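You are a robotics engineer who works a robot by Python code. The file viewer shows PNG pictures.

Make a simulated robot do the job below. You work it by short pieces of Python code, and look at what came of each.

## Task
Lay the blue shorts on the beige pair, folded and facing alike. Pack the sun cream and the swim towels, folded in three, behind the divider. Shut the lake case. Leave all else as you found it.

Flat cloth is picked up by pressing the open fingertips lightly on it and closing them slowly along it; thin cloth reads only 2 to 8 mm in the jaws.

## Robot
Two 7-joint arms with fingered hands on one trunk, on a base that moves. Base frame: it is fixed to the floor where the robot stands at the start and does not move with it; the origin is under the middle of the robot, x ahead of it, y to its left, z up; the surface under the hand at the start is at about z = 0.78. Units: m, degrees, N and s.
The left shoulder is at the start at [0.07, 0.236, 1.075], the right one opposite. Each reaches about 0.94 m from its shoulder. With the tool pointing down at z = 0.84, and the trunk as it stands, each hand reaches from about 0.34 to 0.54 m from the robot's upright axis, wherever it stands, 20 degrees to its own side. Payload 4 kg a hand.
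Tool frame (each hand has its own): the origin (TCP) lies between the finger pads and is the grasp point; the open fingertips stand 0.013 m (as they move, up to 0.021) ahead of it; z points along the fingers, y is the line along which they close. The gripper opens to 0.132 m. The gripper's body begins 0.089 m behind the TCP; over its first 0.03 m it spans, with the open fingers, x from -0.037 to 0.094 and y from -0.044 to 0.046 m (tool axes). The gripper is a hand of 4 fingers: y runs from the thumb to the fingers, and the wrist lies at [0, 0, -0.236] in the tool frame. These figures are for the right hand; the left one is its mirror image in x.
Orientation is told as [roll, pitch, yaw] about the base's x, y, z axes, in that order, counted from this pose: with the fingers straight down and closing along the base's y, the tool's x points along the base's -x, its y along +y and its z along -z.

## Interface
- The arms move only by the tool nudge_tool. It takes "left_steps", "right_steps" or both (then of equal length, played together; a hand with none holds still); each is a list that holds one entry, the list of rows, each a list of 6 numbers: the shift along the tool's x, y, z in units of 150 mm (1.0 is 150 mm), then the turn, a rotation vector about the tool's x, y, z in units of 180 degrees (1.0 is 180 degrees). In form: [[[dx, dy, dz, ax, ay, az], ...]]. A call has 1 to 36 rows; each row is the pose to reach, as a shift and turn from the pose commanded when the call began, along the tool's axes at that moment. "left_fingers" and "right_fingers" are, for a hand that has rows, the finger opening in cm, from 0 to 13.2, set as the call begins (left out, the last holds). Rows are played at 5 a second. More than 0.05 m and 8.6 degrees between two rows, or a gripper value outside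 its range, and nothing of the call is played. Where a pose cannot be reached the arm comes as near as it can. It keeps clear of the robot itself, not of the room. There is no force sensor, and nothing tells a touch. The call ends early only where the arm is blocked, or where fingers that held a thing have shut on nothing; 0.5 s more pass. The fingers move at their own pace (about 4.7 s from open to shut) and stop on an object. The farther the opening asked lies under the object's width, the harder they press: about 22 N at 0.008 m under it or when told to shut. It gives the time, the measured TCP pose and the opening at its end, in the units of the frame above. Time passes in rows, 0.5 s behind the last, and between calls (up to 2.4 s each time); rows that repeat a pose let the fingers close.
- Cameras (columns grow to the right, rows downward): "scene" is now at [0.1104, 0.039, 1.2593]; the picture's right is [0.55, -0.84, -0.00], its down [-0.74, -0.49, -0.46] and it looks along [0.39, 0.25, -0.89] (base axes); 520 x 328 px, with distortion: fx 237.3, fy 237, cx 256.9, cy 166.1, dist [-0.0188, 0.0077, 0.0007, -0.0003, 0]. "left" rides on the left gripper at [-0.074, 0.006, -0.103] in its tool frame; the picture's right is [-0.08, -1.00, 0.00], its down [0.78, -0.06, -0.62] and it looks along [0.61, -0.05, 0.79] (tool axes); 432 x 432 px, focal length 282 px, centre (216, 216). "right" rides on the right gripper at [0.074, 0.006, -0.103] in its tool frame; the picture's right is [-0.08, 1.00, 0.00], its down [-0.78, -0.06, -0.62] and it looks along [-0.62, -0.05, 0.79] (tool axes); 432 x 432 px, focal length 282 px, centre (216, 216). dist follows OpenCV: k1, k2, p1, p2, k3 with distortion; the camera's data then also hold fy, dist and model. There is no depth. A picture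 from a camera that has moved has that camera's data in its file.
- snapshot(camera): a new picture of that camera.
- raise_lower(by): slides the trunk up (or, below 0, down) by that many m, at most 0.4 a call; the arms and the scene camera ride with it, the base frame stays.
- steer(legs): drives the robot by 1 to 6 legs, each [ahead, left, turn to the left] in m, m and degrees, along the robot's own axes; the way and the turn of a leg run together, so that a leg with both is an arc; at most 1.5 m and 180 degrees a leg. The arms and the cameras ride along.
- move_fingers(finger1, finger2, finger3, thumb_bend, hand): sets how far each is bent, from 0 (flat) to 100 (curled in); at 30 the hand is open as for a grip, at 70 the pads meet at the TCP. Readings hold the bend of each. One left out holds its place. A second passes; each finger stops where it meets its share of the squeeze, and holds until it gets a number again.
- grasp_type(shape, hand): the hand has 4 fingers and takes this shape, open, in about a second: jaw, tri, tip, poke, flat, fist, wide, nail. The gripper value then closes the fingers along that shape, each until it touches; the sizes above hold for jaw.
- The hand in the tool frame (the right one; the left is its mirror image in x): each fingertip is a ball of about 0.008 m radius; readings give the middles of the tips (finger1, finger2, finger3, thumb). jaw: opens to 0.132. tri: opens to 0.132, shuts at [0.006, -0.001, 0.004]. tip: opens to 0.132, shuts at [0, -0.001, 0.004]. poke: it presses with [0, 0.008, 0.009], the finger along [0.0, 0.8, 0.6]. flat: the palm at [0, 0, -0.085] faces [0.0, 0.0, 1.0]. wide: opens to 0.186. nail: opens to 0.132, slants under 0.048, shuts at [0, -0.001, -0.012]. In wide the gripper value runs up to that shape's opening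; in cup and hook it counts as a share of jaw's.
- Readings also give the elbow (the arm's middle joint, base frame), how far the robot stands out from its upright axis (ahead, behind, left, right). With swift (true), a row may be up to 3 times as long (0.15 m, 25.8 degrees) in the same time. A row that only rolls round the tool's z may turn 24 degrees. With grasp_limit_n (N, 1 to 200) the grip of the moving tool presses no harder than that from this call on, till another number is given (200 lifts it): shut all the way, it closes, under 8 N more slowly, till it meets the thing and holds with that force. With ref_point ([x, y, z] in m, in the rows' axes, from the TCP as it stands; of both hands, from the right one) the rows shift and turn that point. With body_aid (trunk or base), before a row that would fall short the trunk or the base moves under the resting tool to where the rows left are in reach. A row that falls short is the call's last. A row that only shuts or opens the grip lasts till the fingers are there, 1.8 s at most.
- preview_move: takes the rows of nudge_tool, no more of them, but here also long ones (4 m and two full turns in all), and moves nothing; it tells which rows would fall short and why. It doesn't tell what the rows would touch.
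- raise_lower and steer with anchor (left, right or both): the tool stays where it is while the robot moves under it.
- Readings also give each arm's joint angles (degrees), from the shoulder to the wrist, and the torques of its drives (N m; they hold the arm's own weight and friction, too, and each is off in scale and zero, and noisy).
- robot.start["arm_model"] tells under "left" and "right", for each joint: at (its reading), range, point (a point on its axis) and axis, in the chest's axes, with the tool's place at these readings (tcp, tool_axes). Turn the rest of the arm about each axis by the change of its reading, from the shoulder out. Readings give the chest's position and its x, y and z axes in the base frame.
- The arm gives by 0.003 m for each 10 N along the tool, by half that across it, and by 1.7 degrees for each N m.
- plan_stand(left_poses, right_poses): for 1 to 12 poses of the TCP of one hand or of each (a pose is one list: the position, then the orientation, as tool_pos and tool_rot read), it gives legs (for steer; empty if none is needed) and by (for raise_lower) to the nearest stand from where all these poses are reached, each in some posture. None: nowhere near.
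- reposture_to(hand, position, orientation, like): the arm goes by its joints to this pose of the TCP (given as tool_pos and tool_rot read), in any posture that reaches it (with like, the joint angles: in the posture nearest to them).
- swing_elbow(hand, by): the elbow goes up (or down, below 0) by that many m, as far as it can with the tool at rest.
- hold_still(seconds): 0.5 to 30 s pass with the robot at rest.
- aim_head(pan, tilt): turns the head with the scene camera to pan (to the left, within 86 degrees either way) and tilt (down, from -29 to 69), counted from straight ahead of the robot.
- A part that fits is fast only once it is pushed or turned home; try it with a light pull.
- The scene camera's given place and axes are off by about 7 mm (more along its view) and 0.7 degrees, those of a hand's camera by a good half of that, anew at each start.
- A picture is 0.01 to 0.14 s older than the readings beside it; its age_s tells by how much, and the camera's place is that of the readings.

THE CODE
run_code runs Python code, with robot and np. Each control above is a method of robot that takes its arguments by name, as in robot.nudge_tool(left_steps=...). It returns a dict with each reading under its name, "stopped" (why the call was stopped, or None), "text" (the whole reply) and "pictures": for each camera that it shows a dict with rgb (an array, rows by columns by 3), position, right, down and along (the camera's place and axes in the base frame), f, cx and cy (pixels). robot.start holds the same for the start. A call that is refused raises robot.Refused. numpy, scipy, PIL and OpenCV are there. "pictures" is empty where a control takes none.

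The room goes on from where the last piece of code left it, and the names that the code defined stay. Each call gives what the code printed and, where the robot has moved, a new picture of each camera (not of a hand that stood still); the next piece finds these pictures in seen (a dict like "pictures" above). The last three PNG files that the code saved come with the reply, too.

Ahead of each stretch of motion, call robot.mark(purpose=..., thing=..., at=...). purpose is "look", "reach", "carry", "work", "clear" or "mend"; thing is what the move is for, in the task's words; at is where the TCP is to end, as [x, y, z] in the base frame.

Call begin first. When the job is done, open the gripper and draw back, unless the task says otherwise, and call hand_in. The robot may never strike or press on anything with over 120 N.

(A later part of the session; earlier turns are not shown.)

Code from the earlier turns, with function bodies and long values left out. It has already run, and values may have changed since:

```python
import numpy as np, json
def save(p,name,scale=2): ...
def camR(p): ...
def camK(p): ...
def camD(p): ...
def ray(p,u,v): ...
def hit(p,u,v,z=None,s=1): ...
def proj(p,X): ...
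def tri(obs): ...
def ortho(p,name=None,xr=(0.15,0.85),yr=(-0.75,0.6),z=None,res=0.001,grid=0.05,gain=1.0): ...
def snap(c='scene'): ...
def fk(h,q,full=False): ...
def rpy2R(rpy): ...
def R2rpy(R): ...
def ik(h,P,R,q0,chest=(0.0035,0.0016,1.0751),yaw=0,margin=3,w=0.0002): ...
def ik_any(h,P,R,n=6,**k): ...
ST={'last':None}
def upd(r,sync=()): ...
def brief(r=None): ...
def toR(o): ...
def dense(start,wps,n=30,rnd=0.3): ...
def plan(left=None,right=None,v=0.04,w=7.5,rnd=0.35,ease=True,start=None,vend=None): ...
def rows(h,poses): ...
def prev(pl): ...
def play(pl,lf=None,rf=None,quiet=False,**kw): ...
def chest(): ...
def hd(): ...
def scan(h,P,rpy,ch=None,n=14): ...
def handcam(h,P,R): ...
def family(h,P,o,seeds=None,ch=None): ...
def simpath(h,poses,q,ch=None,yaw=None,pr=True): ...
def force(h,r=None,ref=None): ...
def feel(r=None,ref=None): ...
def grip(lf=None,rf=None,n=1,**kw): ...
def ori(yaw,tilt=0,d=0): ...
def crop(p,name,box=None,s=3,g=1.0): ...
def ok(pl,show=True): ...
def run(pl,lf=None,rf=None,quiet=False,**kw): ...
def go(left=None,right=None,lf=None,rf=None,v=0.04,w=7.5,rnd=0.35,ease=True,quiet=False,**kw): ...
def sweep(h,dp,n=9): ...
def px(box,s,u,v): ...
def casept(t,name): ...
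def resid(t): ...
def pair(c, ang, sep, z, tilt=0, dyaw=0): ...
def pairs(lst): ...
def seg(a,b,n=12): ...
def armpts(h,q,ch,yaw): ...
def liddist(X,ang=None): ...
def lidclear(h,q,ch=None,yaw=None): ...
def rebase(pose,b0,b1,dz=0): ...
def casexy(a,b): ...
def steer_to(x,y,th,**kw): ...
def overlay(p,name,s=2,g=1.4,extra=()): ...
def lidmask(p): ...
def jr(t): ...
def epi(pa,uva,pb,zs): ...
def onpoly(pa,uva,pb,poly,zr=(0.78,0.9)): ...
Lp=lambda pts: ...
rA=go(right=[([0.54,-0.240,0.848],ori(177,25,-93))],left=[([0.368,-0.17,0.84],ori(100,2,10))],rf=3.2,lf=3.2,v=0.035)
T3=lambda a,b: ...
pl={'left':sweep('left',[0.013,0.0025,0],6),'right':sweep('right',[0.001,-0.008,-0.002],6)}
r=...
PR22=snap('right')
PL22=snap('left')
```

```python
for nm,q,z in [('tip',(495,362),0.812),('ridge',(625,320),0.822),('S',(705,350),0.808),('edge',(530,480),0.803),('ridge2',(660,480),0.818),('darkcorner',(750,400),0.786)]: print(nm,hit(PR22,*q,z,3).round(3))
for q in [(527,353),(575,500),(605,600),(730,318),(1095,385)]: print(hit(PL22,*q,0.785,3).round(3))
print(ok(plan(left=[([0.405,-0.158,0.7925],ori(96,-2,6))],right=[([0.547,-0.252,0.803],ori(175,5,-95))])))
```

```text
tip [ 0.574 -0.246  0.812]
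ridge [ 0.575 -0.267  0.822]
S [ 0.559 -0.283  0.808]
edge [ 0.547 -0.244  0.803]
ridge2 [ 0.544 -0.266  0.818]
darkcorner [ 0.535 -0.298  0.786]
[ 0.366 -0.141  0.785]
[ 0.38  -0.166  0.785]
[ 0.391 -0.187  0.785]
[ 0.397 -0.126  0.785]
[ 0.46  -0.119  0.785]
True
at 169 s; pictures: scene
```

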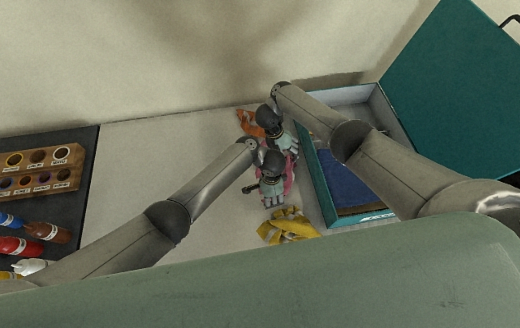

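```python
robot.mark(purpose='mend',thing='pink swim towel',at=[0.553,-0.256,0.801])
r=go(left=[([0.408,-0.150,0.815],ori(105,-2,15)),([0.408,-0.150,0.7905],ori(105,-2,15))],right=[([0.553,-0.256,0.83],ori(175,6,-95)),([0.553,-0.256,0.801],ori(175,5,-95))],lf=4.3,rf=4.6,v=0.015,w=5); feel(r,r)
crop(snap('right'),'a.png',g=1.5,s=2); crop(snap('left'),'b.png',g=1.2,s=2)
```

```text
t 171.3 stopped None base [-0.0262, -0.079, 3.4] chest [-0.0208, -0.0795, 1.4377]
  left [0.4096, -0.1501, 0.7943] [1.4, 0.0, 105.1] w 0.0422 q [33.1, -8.7, -56.4, 48.6, -60.3, -62.3, -57.7] elb [0.2348, 0.0939, 1.1631]
  right [0.5518, -0.2566, 0.8033] [5.0, 0.1, 175.1] w 0.0456 q [46.1, 17.7, -58.8, 45.3, -67.1, -42.3, -163.2] elb [0.3179, -0.3739, 1.214]
  left dev mm [ 1.6 -0.1  3.8] w 0.0422 bend [57.0, 57.0, 57.0, 57.0] tipz [0.005, 0.0062, 0.0048, 0.0027] tq [11.69, -6.89, 1.73, 4.4, -0.02, 0.17, 0.08] F [-0. -0. -0.]
  right dev mm [-1.2 -0.6  2.3] w 0.0456 bend [56.0, 56.0, 56.0, 56.0] tipz [0.0052, 0.0059, 0.0066, 0.0033] tq [16.42, 2.58, 5.82, 5.37, -0.24, -0.28, 0.12] F [-0. -0. -0.]
at 171 s; pictures: scene, right, left, a.png, b.png
```

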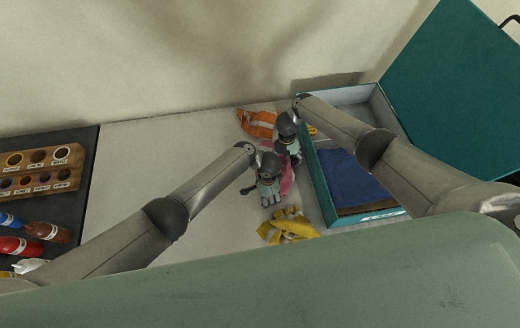

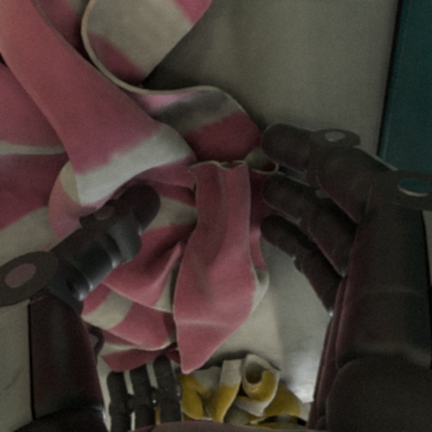

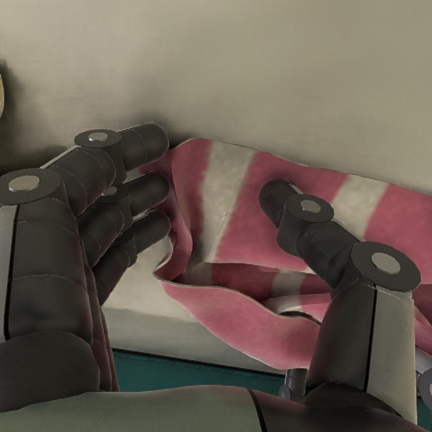

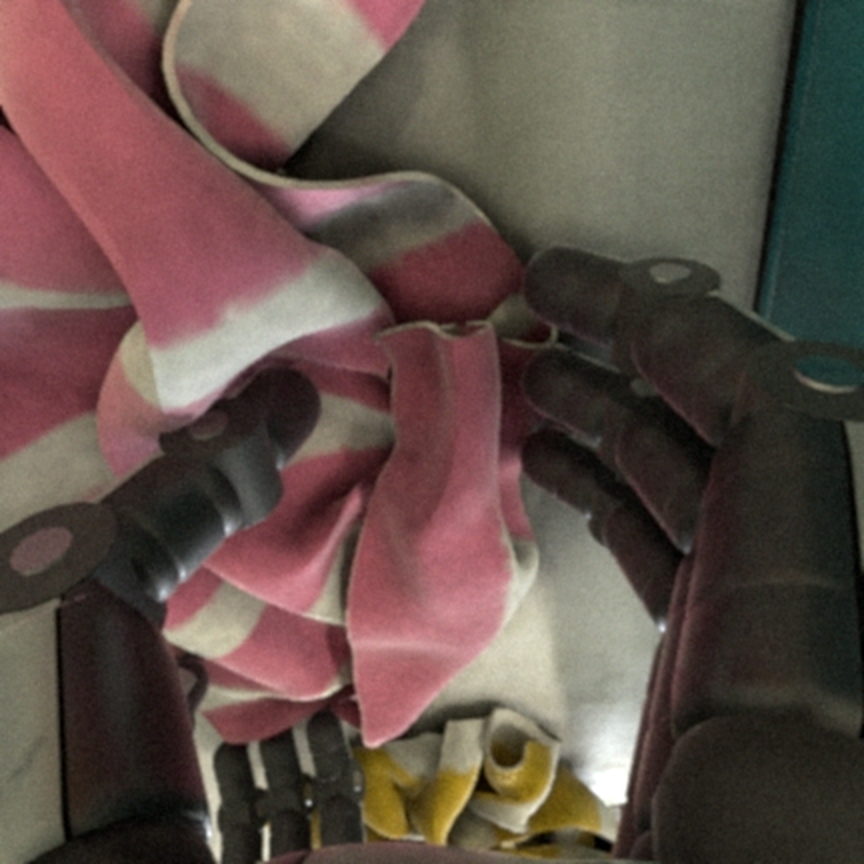

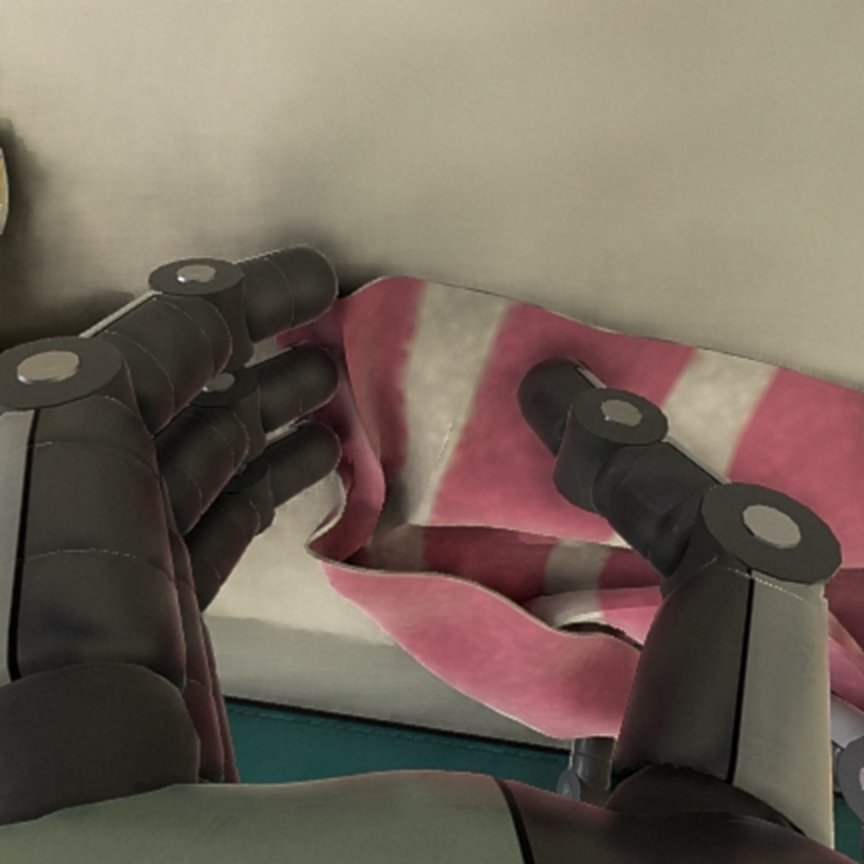

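```python
def held(h,r=None):
    t=np.array((r or ST['last'])[h+'_fingertips']); d=t[1]-t[3]; return dict(dy=round(d[1],4),dz=round(d[2],4),dist=round(np.linalg.norm(d),4))
pl={'left':sweep('left',[0,0,0],7),'right':sweep('right',[0,-0.004,0],7)}
pl['left']+=[(pl['left'][-1][0]+np.array([0,0,0.0025]),pl['left'][-1][1])]*2; pl['right']+=[pl['right'][-1]]*2
r=run(pl,lf=0,rf=0,grasp_limit_n=12); print(held('left'),held('right'))
crop(snap('right'),'a.png',g=1.7,s=2); crop(snap('left'),'b.png',g=1.2,s=2)
```

```text
t 175.9 stopped None base [-0.0261, -0.0791, 3.3] chest [-0.0205, -0.0796, 1.4377]
  left [0.4087, -0.1508, 0.7944] [1.8, 0.0, 105.1] w 0.0 q [33.2, -8.8, -56.1, 48.4, -60.7, -62.2, -57.7] elb [0.2352, 0.093, 1.1631]
  right [0.5523, -0.2598, 0.8038] [5.0, 0.1, 175.1] w 0.0 q [46.9, 18.3, -61.1, 45.6, -67.3, -40.2, -161.8] elb [0.3209, -0.377, 1.218]
{'dy': np.float64(0.0172), 'dz': np.float64(0.0032), 'dist': np.float64(0.0175)} {'dy': np.float64(0.0169), 'dz': np.float64(0.0038), 'dist': np.float64(0.0173)}
at 177 s; pictures: scene, right, left, a.png, b.png
```

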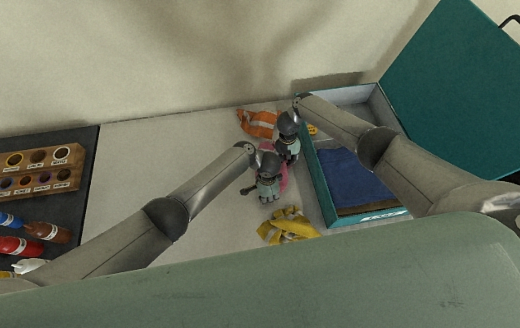

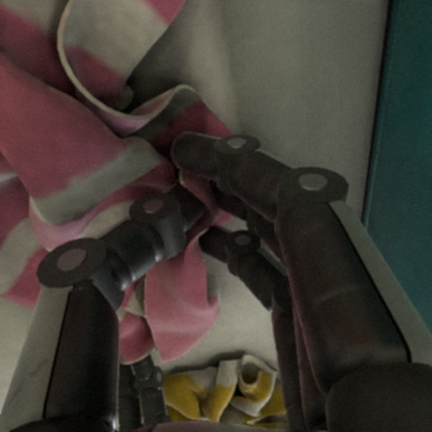

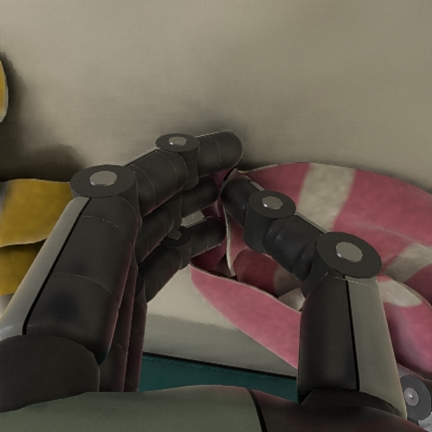

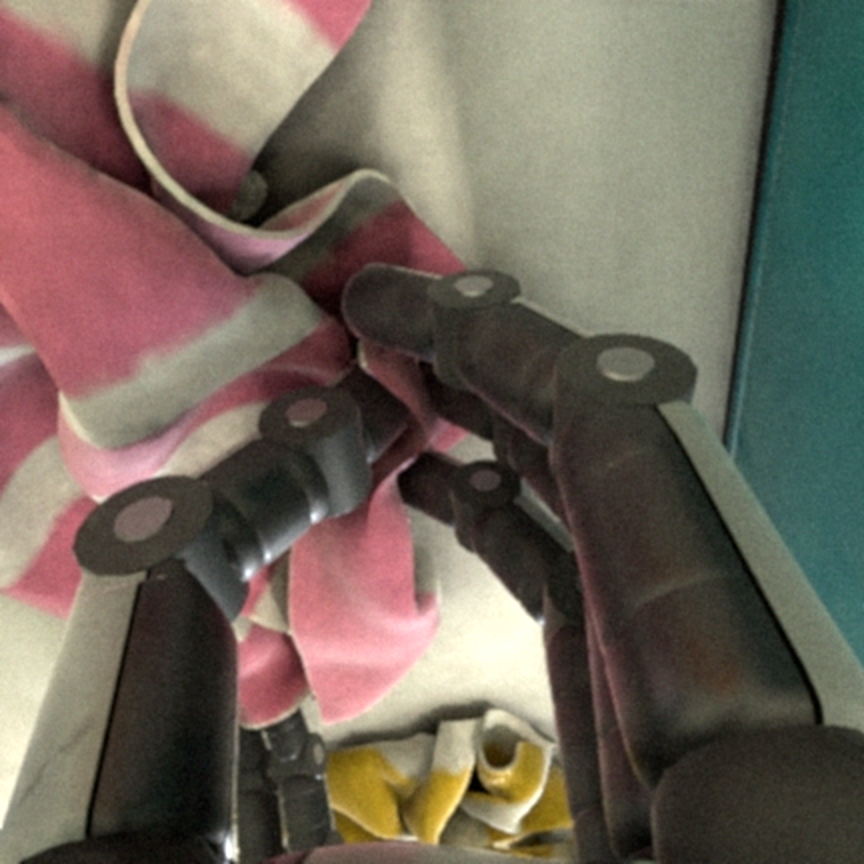

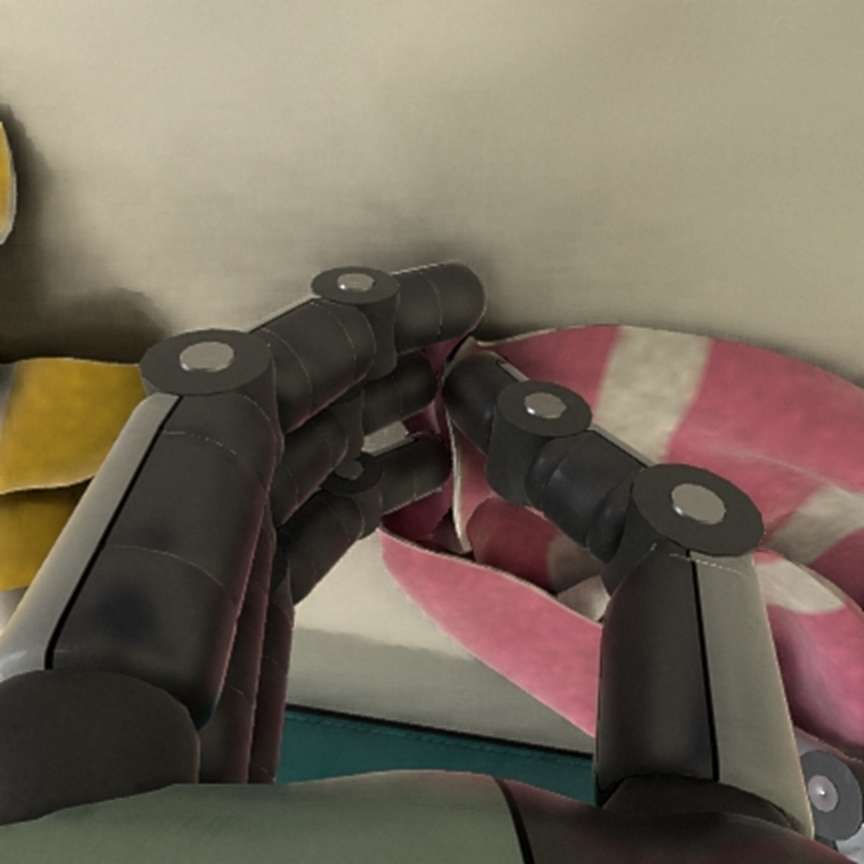

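```python
robot.mark(purpose='carry',thing='pink swim towel',at=[0.50,-0.19,0.98])
pl=plan(left=[([0.41,-0.135,0.86],ori(103,5,10)),([0.46,0.0,0.98],ori(98,25,5))],right=[([0.55,-0.255,0.87],ori(160,8,-40)),([0.51,-0.195,0.98],ori(110,25,5))],v=0.03,rnd=0.5)
r=run(pl); print(held('left'),held('right'))
crop(snap(),'a.png',(150,60,370,260),5,1.5)
```

```text
t 179.6 stopped None base [-0.0261, -0.0791, 3.3] chest [-0.0208, -0.0797, 1.4378]
  left [0.4598, 0.0001, 0.9807] [-25.0, 1.3, 97.7] w 0.0 q [7.5, 1.0, -21.8, 108.9, -69.6, -96.5, -84.9] elb [0.1049, 0.159, 1.0969]
  right [0.5081, -0.1957, 0.9824] [-24.5, 6.0, 108.9] w 0.0 q [50.5, 38.8, -70.2, 109.4, -75.9, -52.1, -52.6] elb [0.3, -0.4899, 1.262]
{'dy': np.float64(0.0192), 'dz': np.float64(0.0028), 'dist': np.float64(0.0194)} {'dy': np.float64(0.0171), 'dz': np.float64(0.0042), 'dist': np.float64(0.0176)}
at 180 s; pictures: scene, right, left, a.png
```

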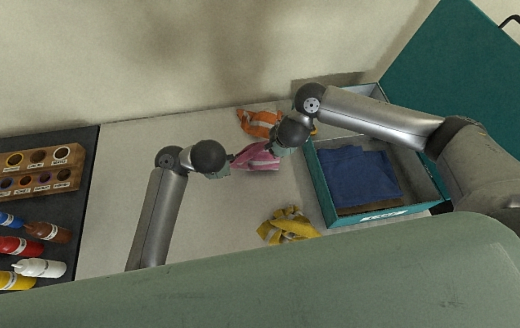

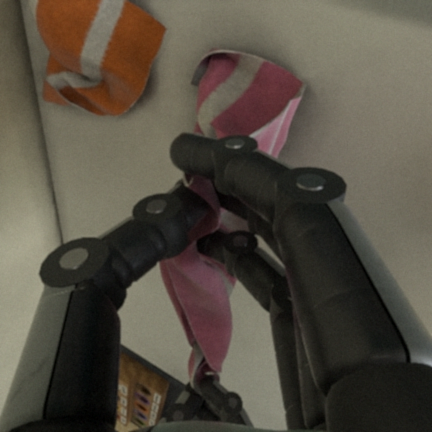

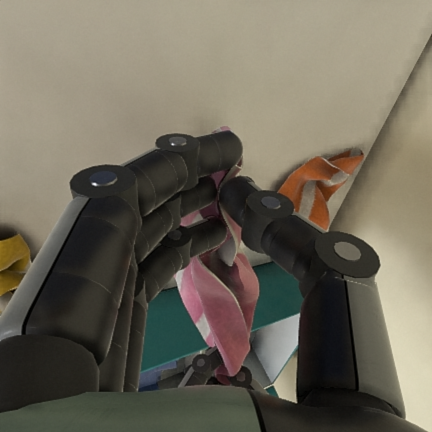

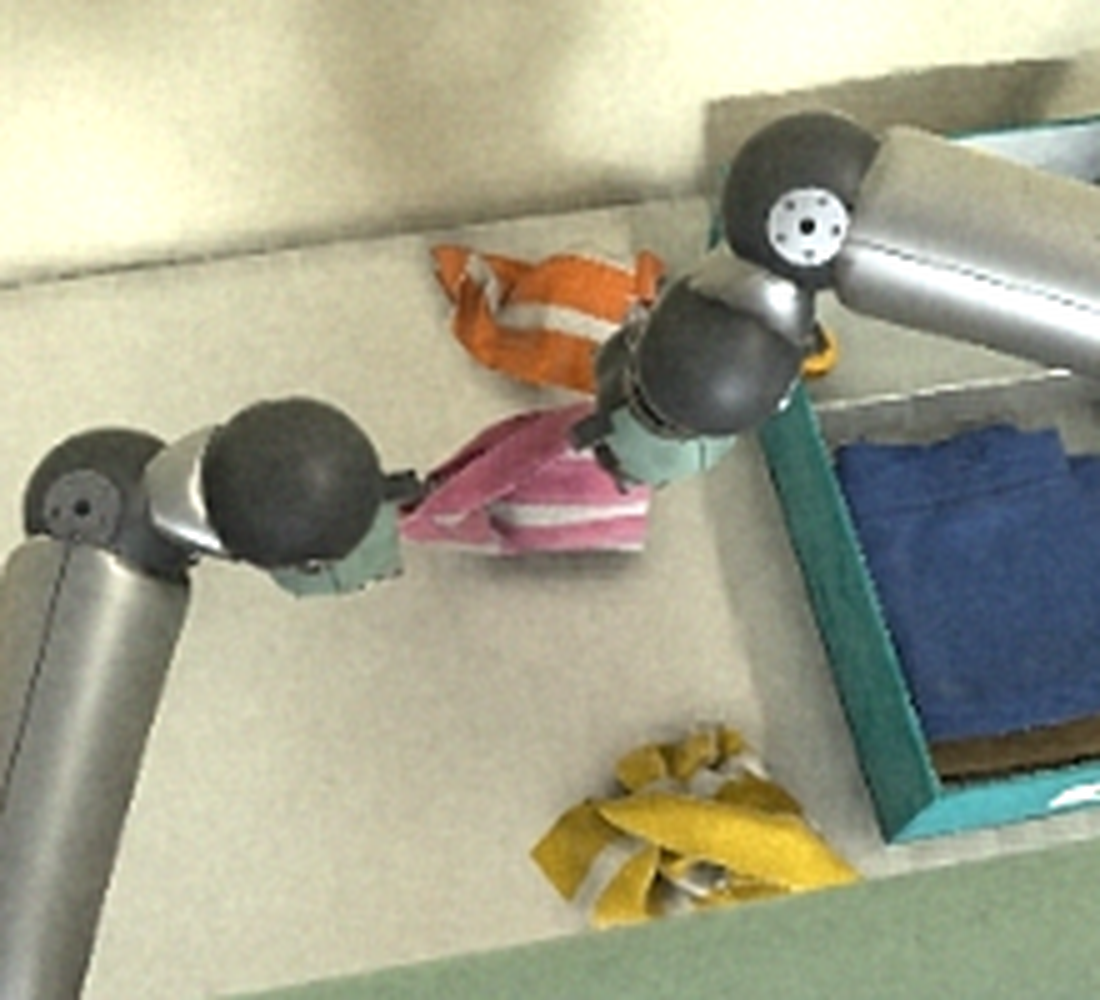

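```python
robot.mark(purpose='carry',thing='pink swim towel',at=[0.58,-0.08,1.26])
r=go(**pairs([((0.53,-0.05),96,0.205,1.13,50),((0.58,0.03),93,0.21,1.27,72)]),v=0.035,rnd=0.5); print(held('left'),held('right'))
PS=snap(); crop(PS,'a.png',(110,0,350,220),5,1.5); crop(snap('left'),'b.png',s=2,g=1.3); crop(snap('right'),'c.png',s=2,g=1.6)
```

```text
t 183.9 stopped None base [-0.0262, -0.079, 3.3] chest [-0.0205, -0.077, 1.4379]
  left [0.5727, 0.1361, 1.2708] [-72.2, 0.1, 93.0] w 0.0 q [77.8, 57.4, -87.1, 134.5, -31.3, -74.6, -61.2] elb [0.2221, 0.4479, 1.3949]
  right [0.5818, -0.0754, 1.2729] [-72.3, -0.1, 92.8] w 0.0 q [125.5, -8.7, -131.1, 121.1, -83.3, -47.8, 51.2] elb [0.3419, -0.2171, 1.6191]
{'dy': np.float64(0.0165), 'dz': np.float64(0.0049), 'dist': np.float64(0.0172)} {'dy': np.float64(0.0159), 'dz': np.float64(0.0051), 'dist': np.float64(0.0167)}
at 185 s; pictures: scene, right, left, a.png, b.png, c.png
```

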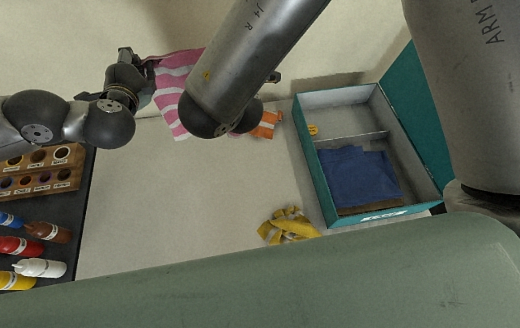

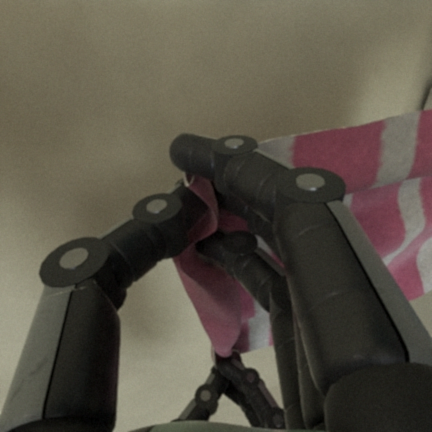

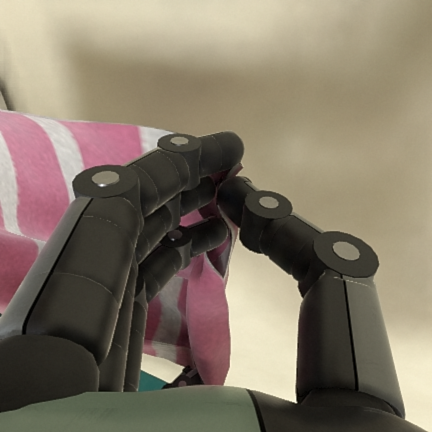

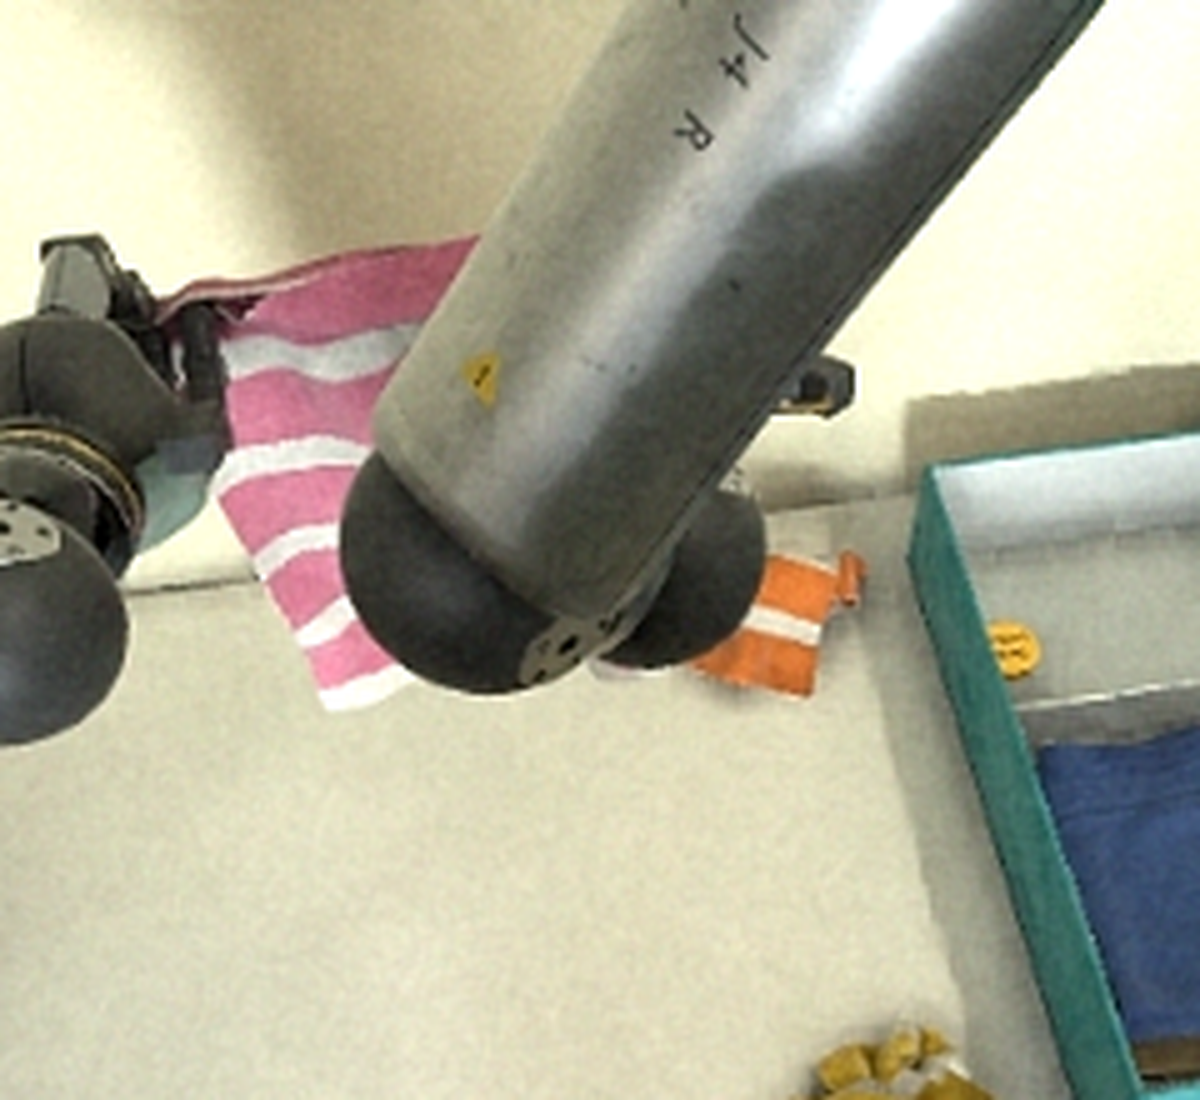

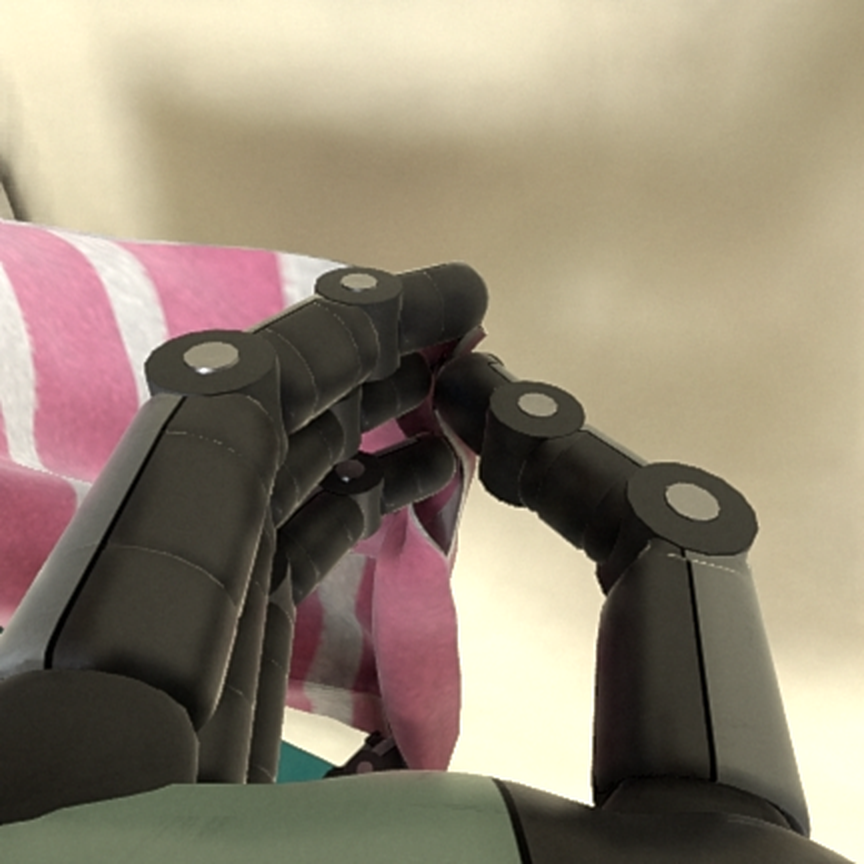

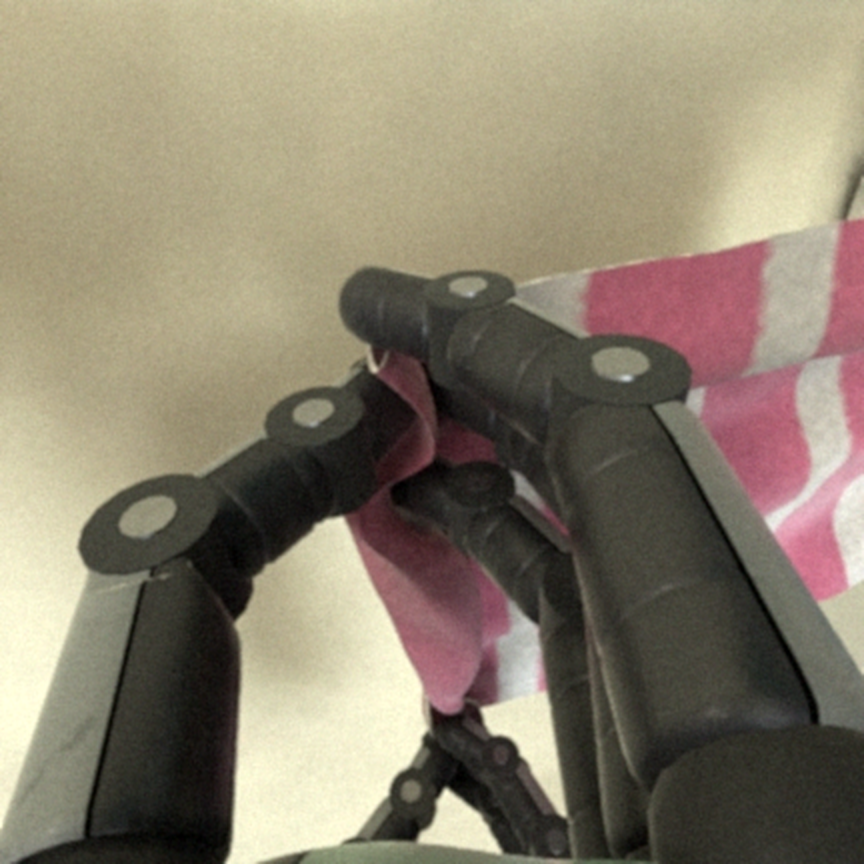

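```python
def hitx(p,u,v,x):
    o,d=ray(p,u,v); return o+d*(x-o[0])/d[0]
for q in [(328,712),(298,638),(258,568),(220,475),(225,355),(600,680)]: print(hitx(PS,*px((110,0),5,*q),0.585).round(3))
```

```text
[0.585 0.146 0.935]
[0.585 0.14  1.018]
[0.585 0.142 1.085]
[0.585 0.136 1.159]
[0.585 0.106 1.233]
[ 0.585 -0.043  0.942]
at 185 s; pictures: none, as the robot has not moved
```

```python
robot.mark(purpose='work',thing='pink swim towel',at=[0.305,-0.02,0.825])
r=go(**pairs([((0.745,0.11),93,0.216,1.19,62),((0.735,0.11),93,0.218,1.11,58),((0.56,0.10),93,0.218,0.93,45),((0.42,0.095),93,0.218,0.86,35),((0.30,0.09),93,0.218,0.825,20)]),v=0.035,rnd=0.5); print(held('left'),held('right'))
PS=snap(); ortho(PS,'a.png',xr=(0.2,0.85),yr=(-0.2,0.4),z=0.785,res=0.0007,gain=1.4); crop(snap('left'),'b.png',s=2,g=1.3); crop(snap('right'),'c.png',s=2,g=1.6)
```

```text
t 190.7 stopped None base [-0.0261, -0.0791, 3.4] chest [-0.0215, -0.0768, 1.4381]
  left [0.2942, 0.1985, 0.8249] [-20.1, 0.3, 93.0] w 0.0 q [51.3, 58.0, -119.3, 115.2, -8.5, -51.6, -68.6] elb [0.1649, 0.4491, 1.297]
  right [0.306, -0.0193, 0.8262] [-20.2, 0.0, 93.2] w 0.0 q [61.2, -4.3, -124.4, 92.5, -63.2, -50.2, 10.2] elb [0.3477, -0.241, 1.2569]
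{'dy': np.float64(0.0178), 'dz': np.float64(0.0049), 'dist': np.float64(0.0185)} {'dy': np.float64(0.0159), 'dz': np.float64(0.0051), 'dist': np.float64(0.0167)}
at 191 s; pictures: scene, right, left, a.png, b.png, c.png
```

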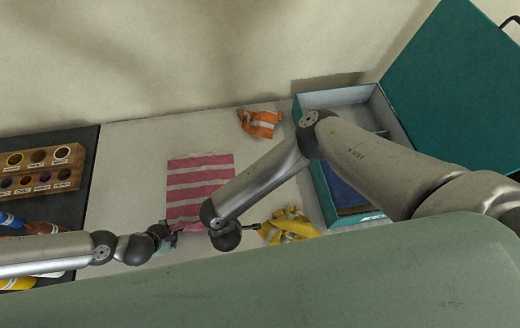

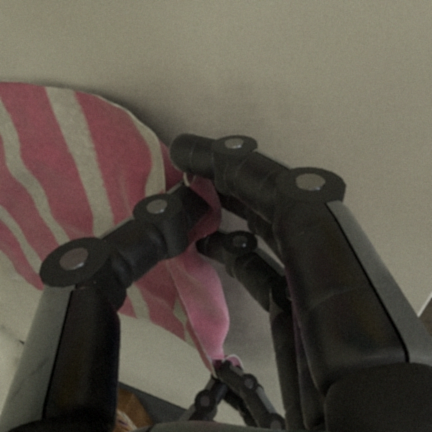

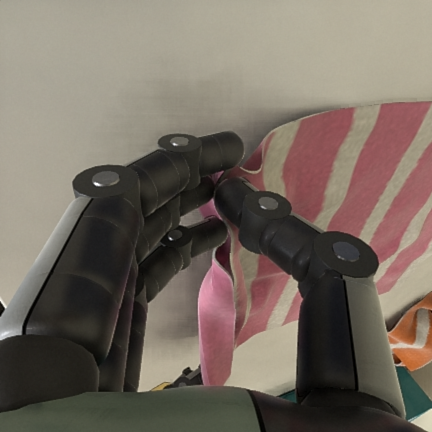

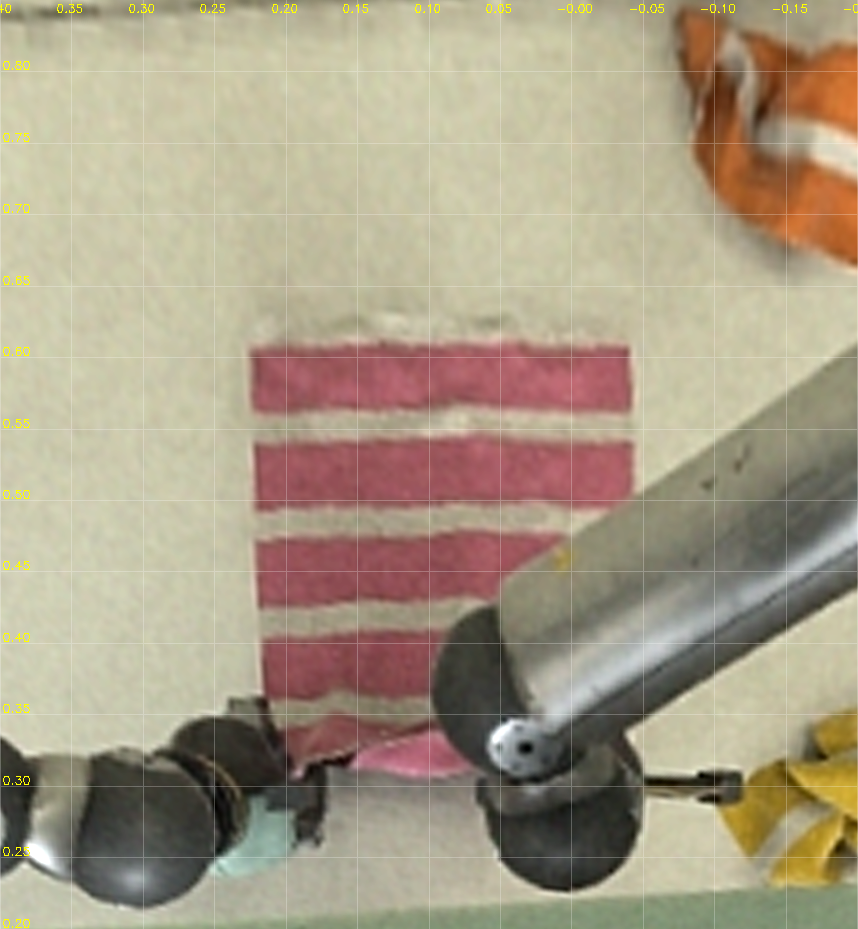

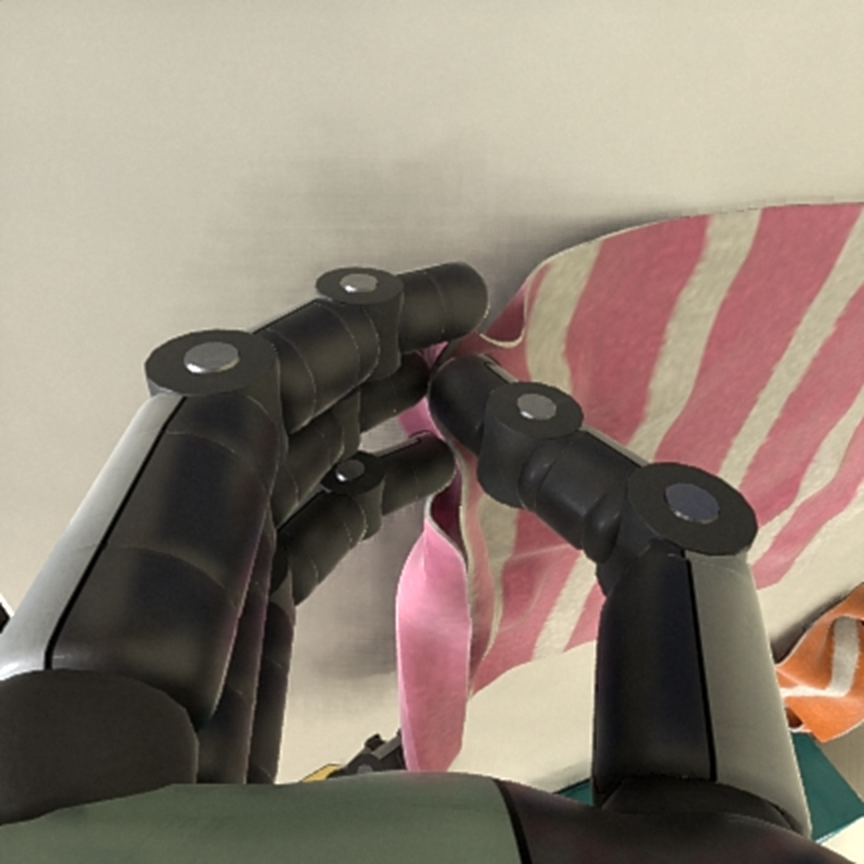

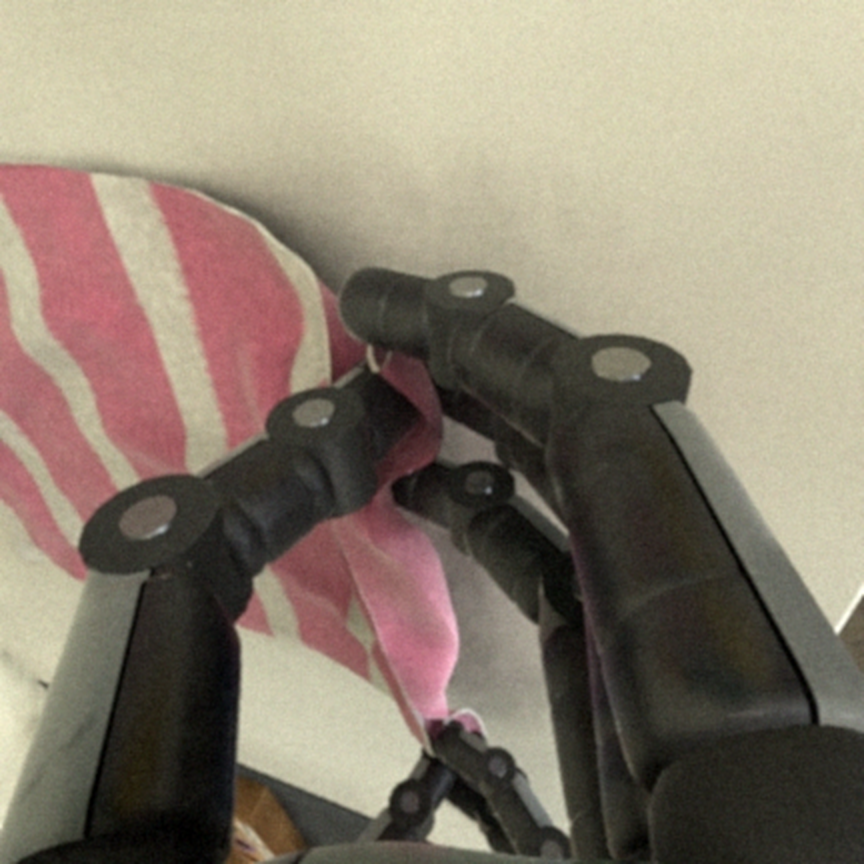

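```python
robot.mark(purpose='clear',thing='pink swim towel',at=[0.295,-0.02,0.804])
pl={'left':[],'right':[]}
for i in range(11):
    a,b=pair((np.interp(i+1,[0,3],[0.30,0.288]),0.09),93,0.222,np.interp(i+1,[0,3,9],[0.825,0.812,0.8045]),np.interp(i+1,[0,8],[20,-8])); pl['left'].append(a); pl['right'].append(b)
rA=run(pl,lf=6,rf=6); feel(rA,rA)
crop(snap('left'),'b.png',s=2,g=1.3); crop(snap('right'),'c.png',s=2,g=1.6)
```

```text
t 193.0 stopped None base [-0.0261, -0.0791, 3.3] chest [-0.0212, -0.0771, 1.4381]
  left [0.2821, 0.2002, 0.8042] [8.1, 0.1, 93.2] w 0.059 q [56.0, 47.2, -108.1, 98.8, -54.8, -22.6, -43.0] elb [0.2241, 0.4069, 1.2859]
  right [0.2936, -0.0213, 0.8061] [7.7, -0.1, 93.0] w 0.0596 q [61.5, 0.1, -117.0, 79.8, -59.6, -16.1, -9.3] elb [0.355, -0.2652, 1.26]
  left dev mm [-0.1 -0.6 -0.3] w 0.059 bend [52.0, 52.0, 52.0, 52.0] tipz [0.0058, 0.0051, 0.0051, 0.0044] tq [12.38, 3.74, 5.01, 1.87, -0.3, -0.13, 0.13] F [-0. -0. -0.]
  right dev mm [-0.2 -0.5  1.6] w 0.0596 bend [52.0, 52.0, 52.0, 52.0] tipz [0.0049, 0.0069, 0.0052, 0.0022] tq [12.63, -2.78, 7.14, 3.26, -0.11, 0.09, 0.02] F [-0. -0. -0.]
at 193 s; pictures: scene, right, left, b.png, c.png
```

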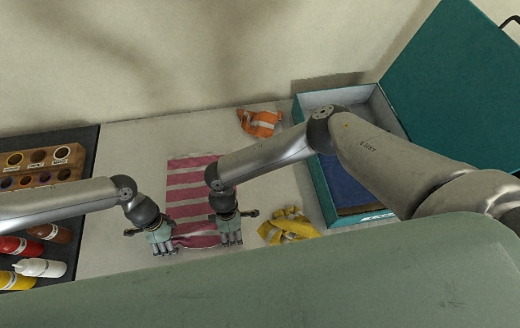

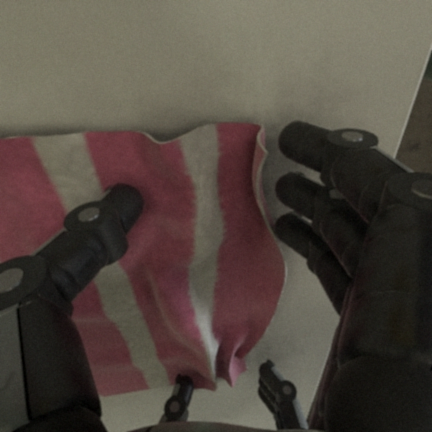

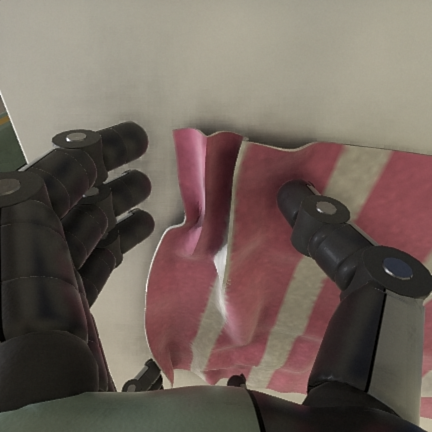

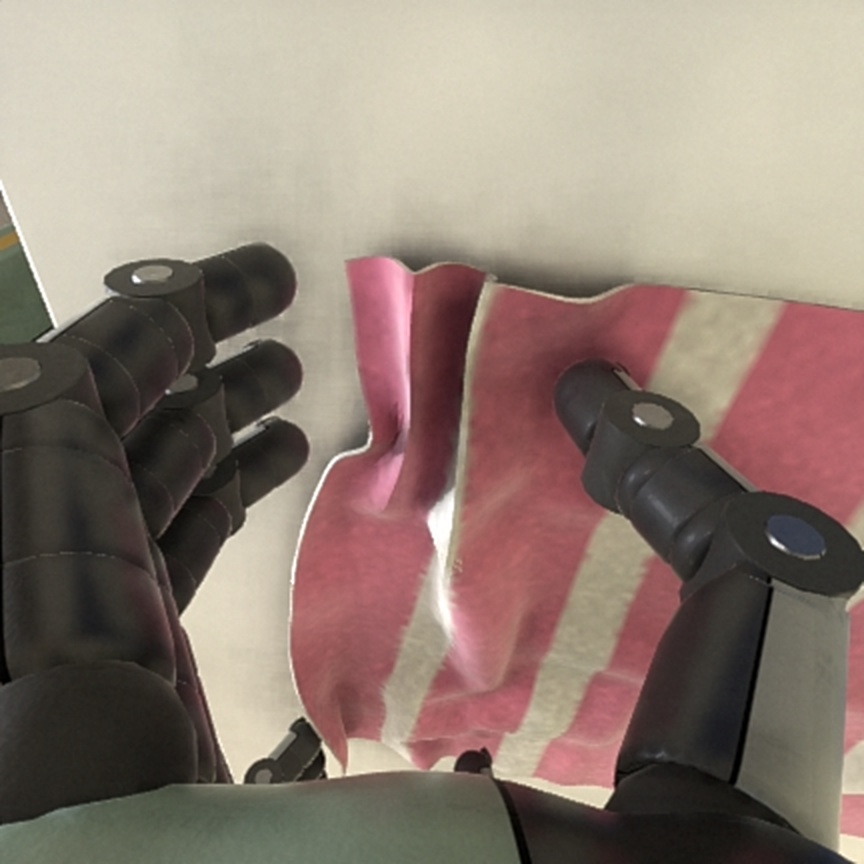

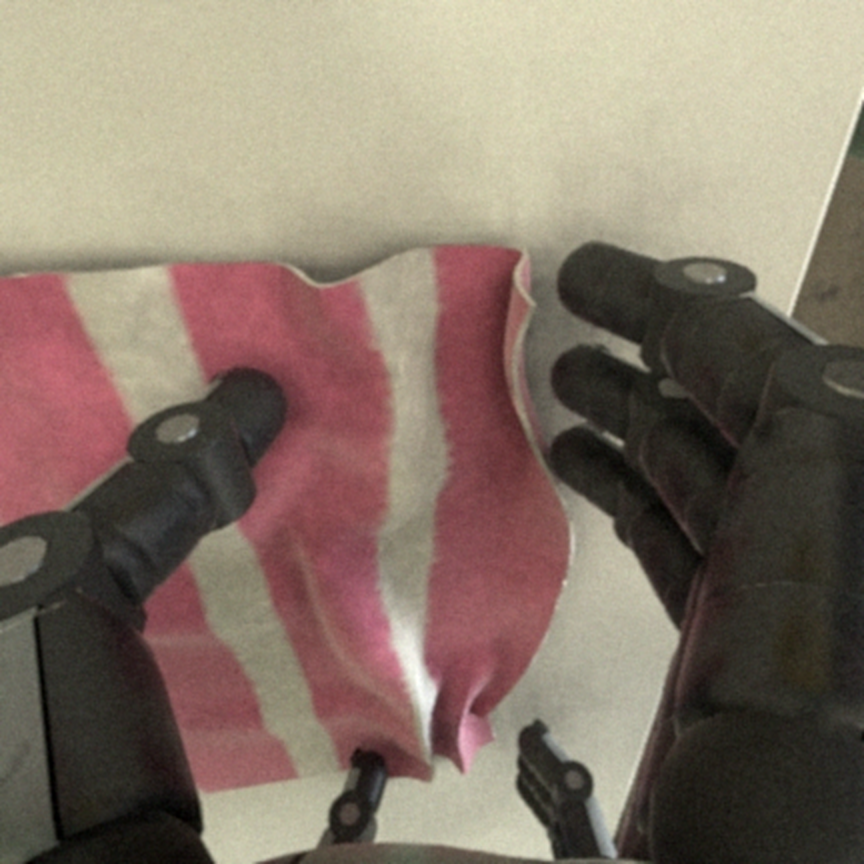

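```python
robot.mark(purpose='work',thing='pink swim towel',at=[0.195,0.197,0.801])
r=go(left=[([0.280,0.198,0.8012],None),([0.200,0.194,0.8008],None)],right=[([0.294,-0.021,0.7955],None),([0.294,-0.021,0.7955],None)],v=0.013,rnd=0.2); feel(r,rA)
crop(snap('left'),'b.png',s=2,g=1.3); crop(snap('right'),'c.png',s=2,g=1.6)
```

```text
t 195.1 stopped None base [-0.0262, -0.0791, 3.3] chest [-0.022, -0.0769, 1.4389]
  left [0.1993, 0.1939, 0.8006] [7.9, 0.1, 93.1] w 0.06 q [51.4, 51.7, -112.3, 108.7, -48.9, -31.7, -41.5] elb [0.1929, 0.4249, 1.281]
  right [0.2937, -0.0206, 0.7989] [7.3, -0.2, 93.0] w 0.0593 q [60.7, -0.3, -117.6, 78.3, -58.7, -16.3, -10.2] elb [0.352, -0.262, 1.2569]
  left dev mm [-0.7 -0.1 -0.2] w 0.06 bend [52.0, 52.0, 52.0, 51.0] tipz [0.0058, 0.0051, 0.0051, 0.0029] tq [9.94, 4.69, 3.92, 2.98, -0.43, 0.04, 0.1] F [ 3.3 -0.6 -1.5]
  right dev mm [-0.3  0.4  3.4] w 0.0593 bend [52.0, 52.0, 52.0, 52.0] tipz [0.0049, 0.0069, 0.0052, 0.0035] tq [12.15, -1.75, 6.26, 2.43, 0.17, -0.05, -0.01] F [-0.9  0.1  4.2]
at 195 s; pictures: scene, right, left, b.png, c.png
```

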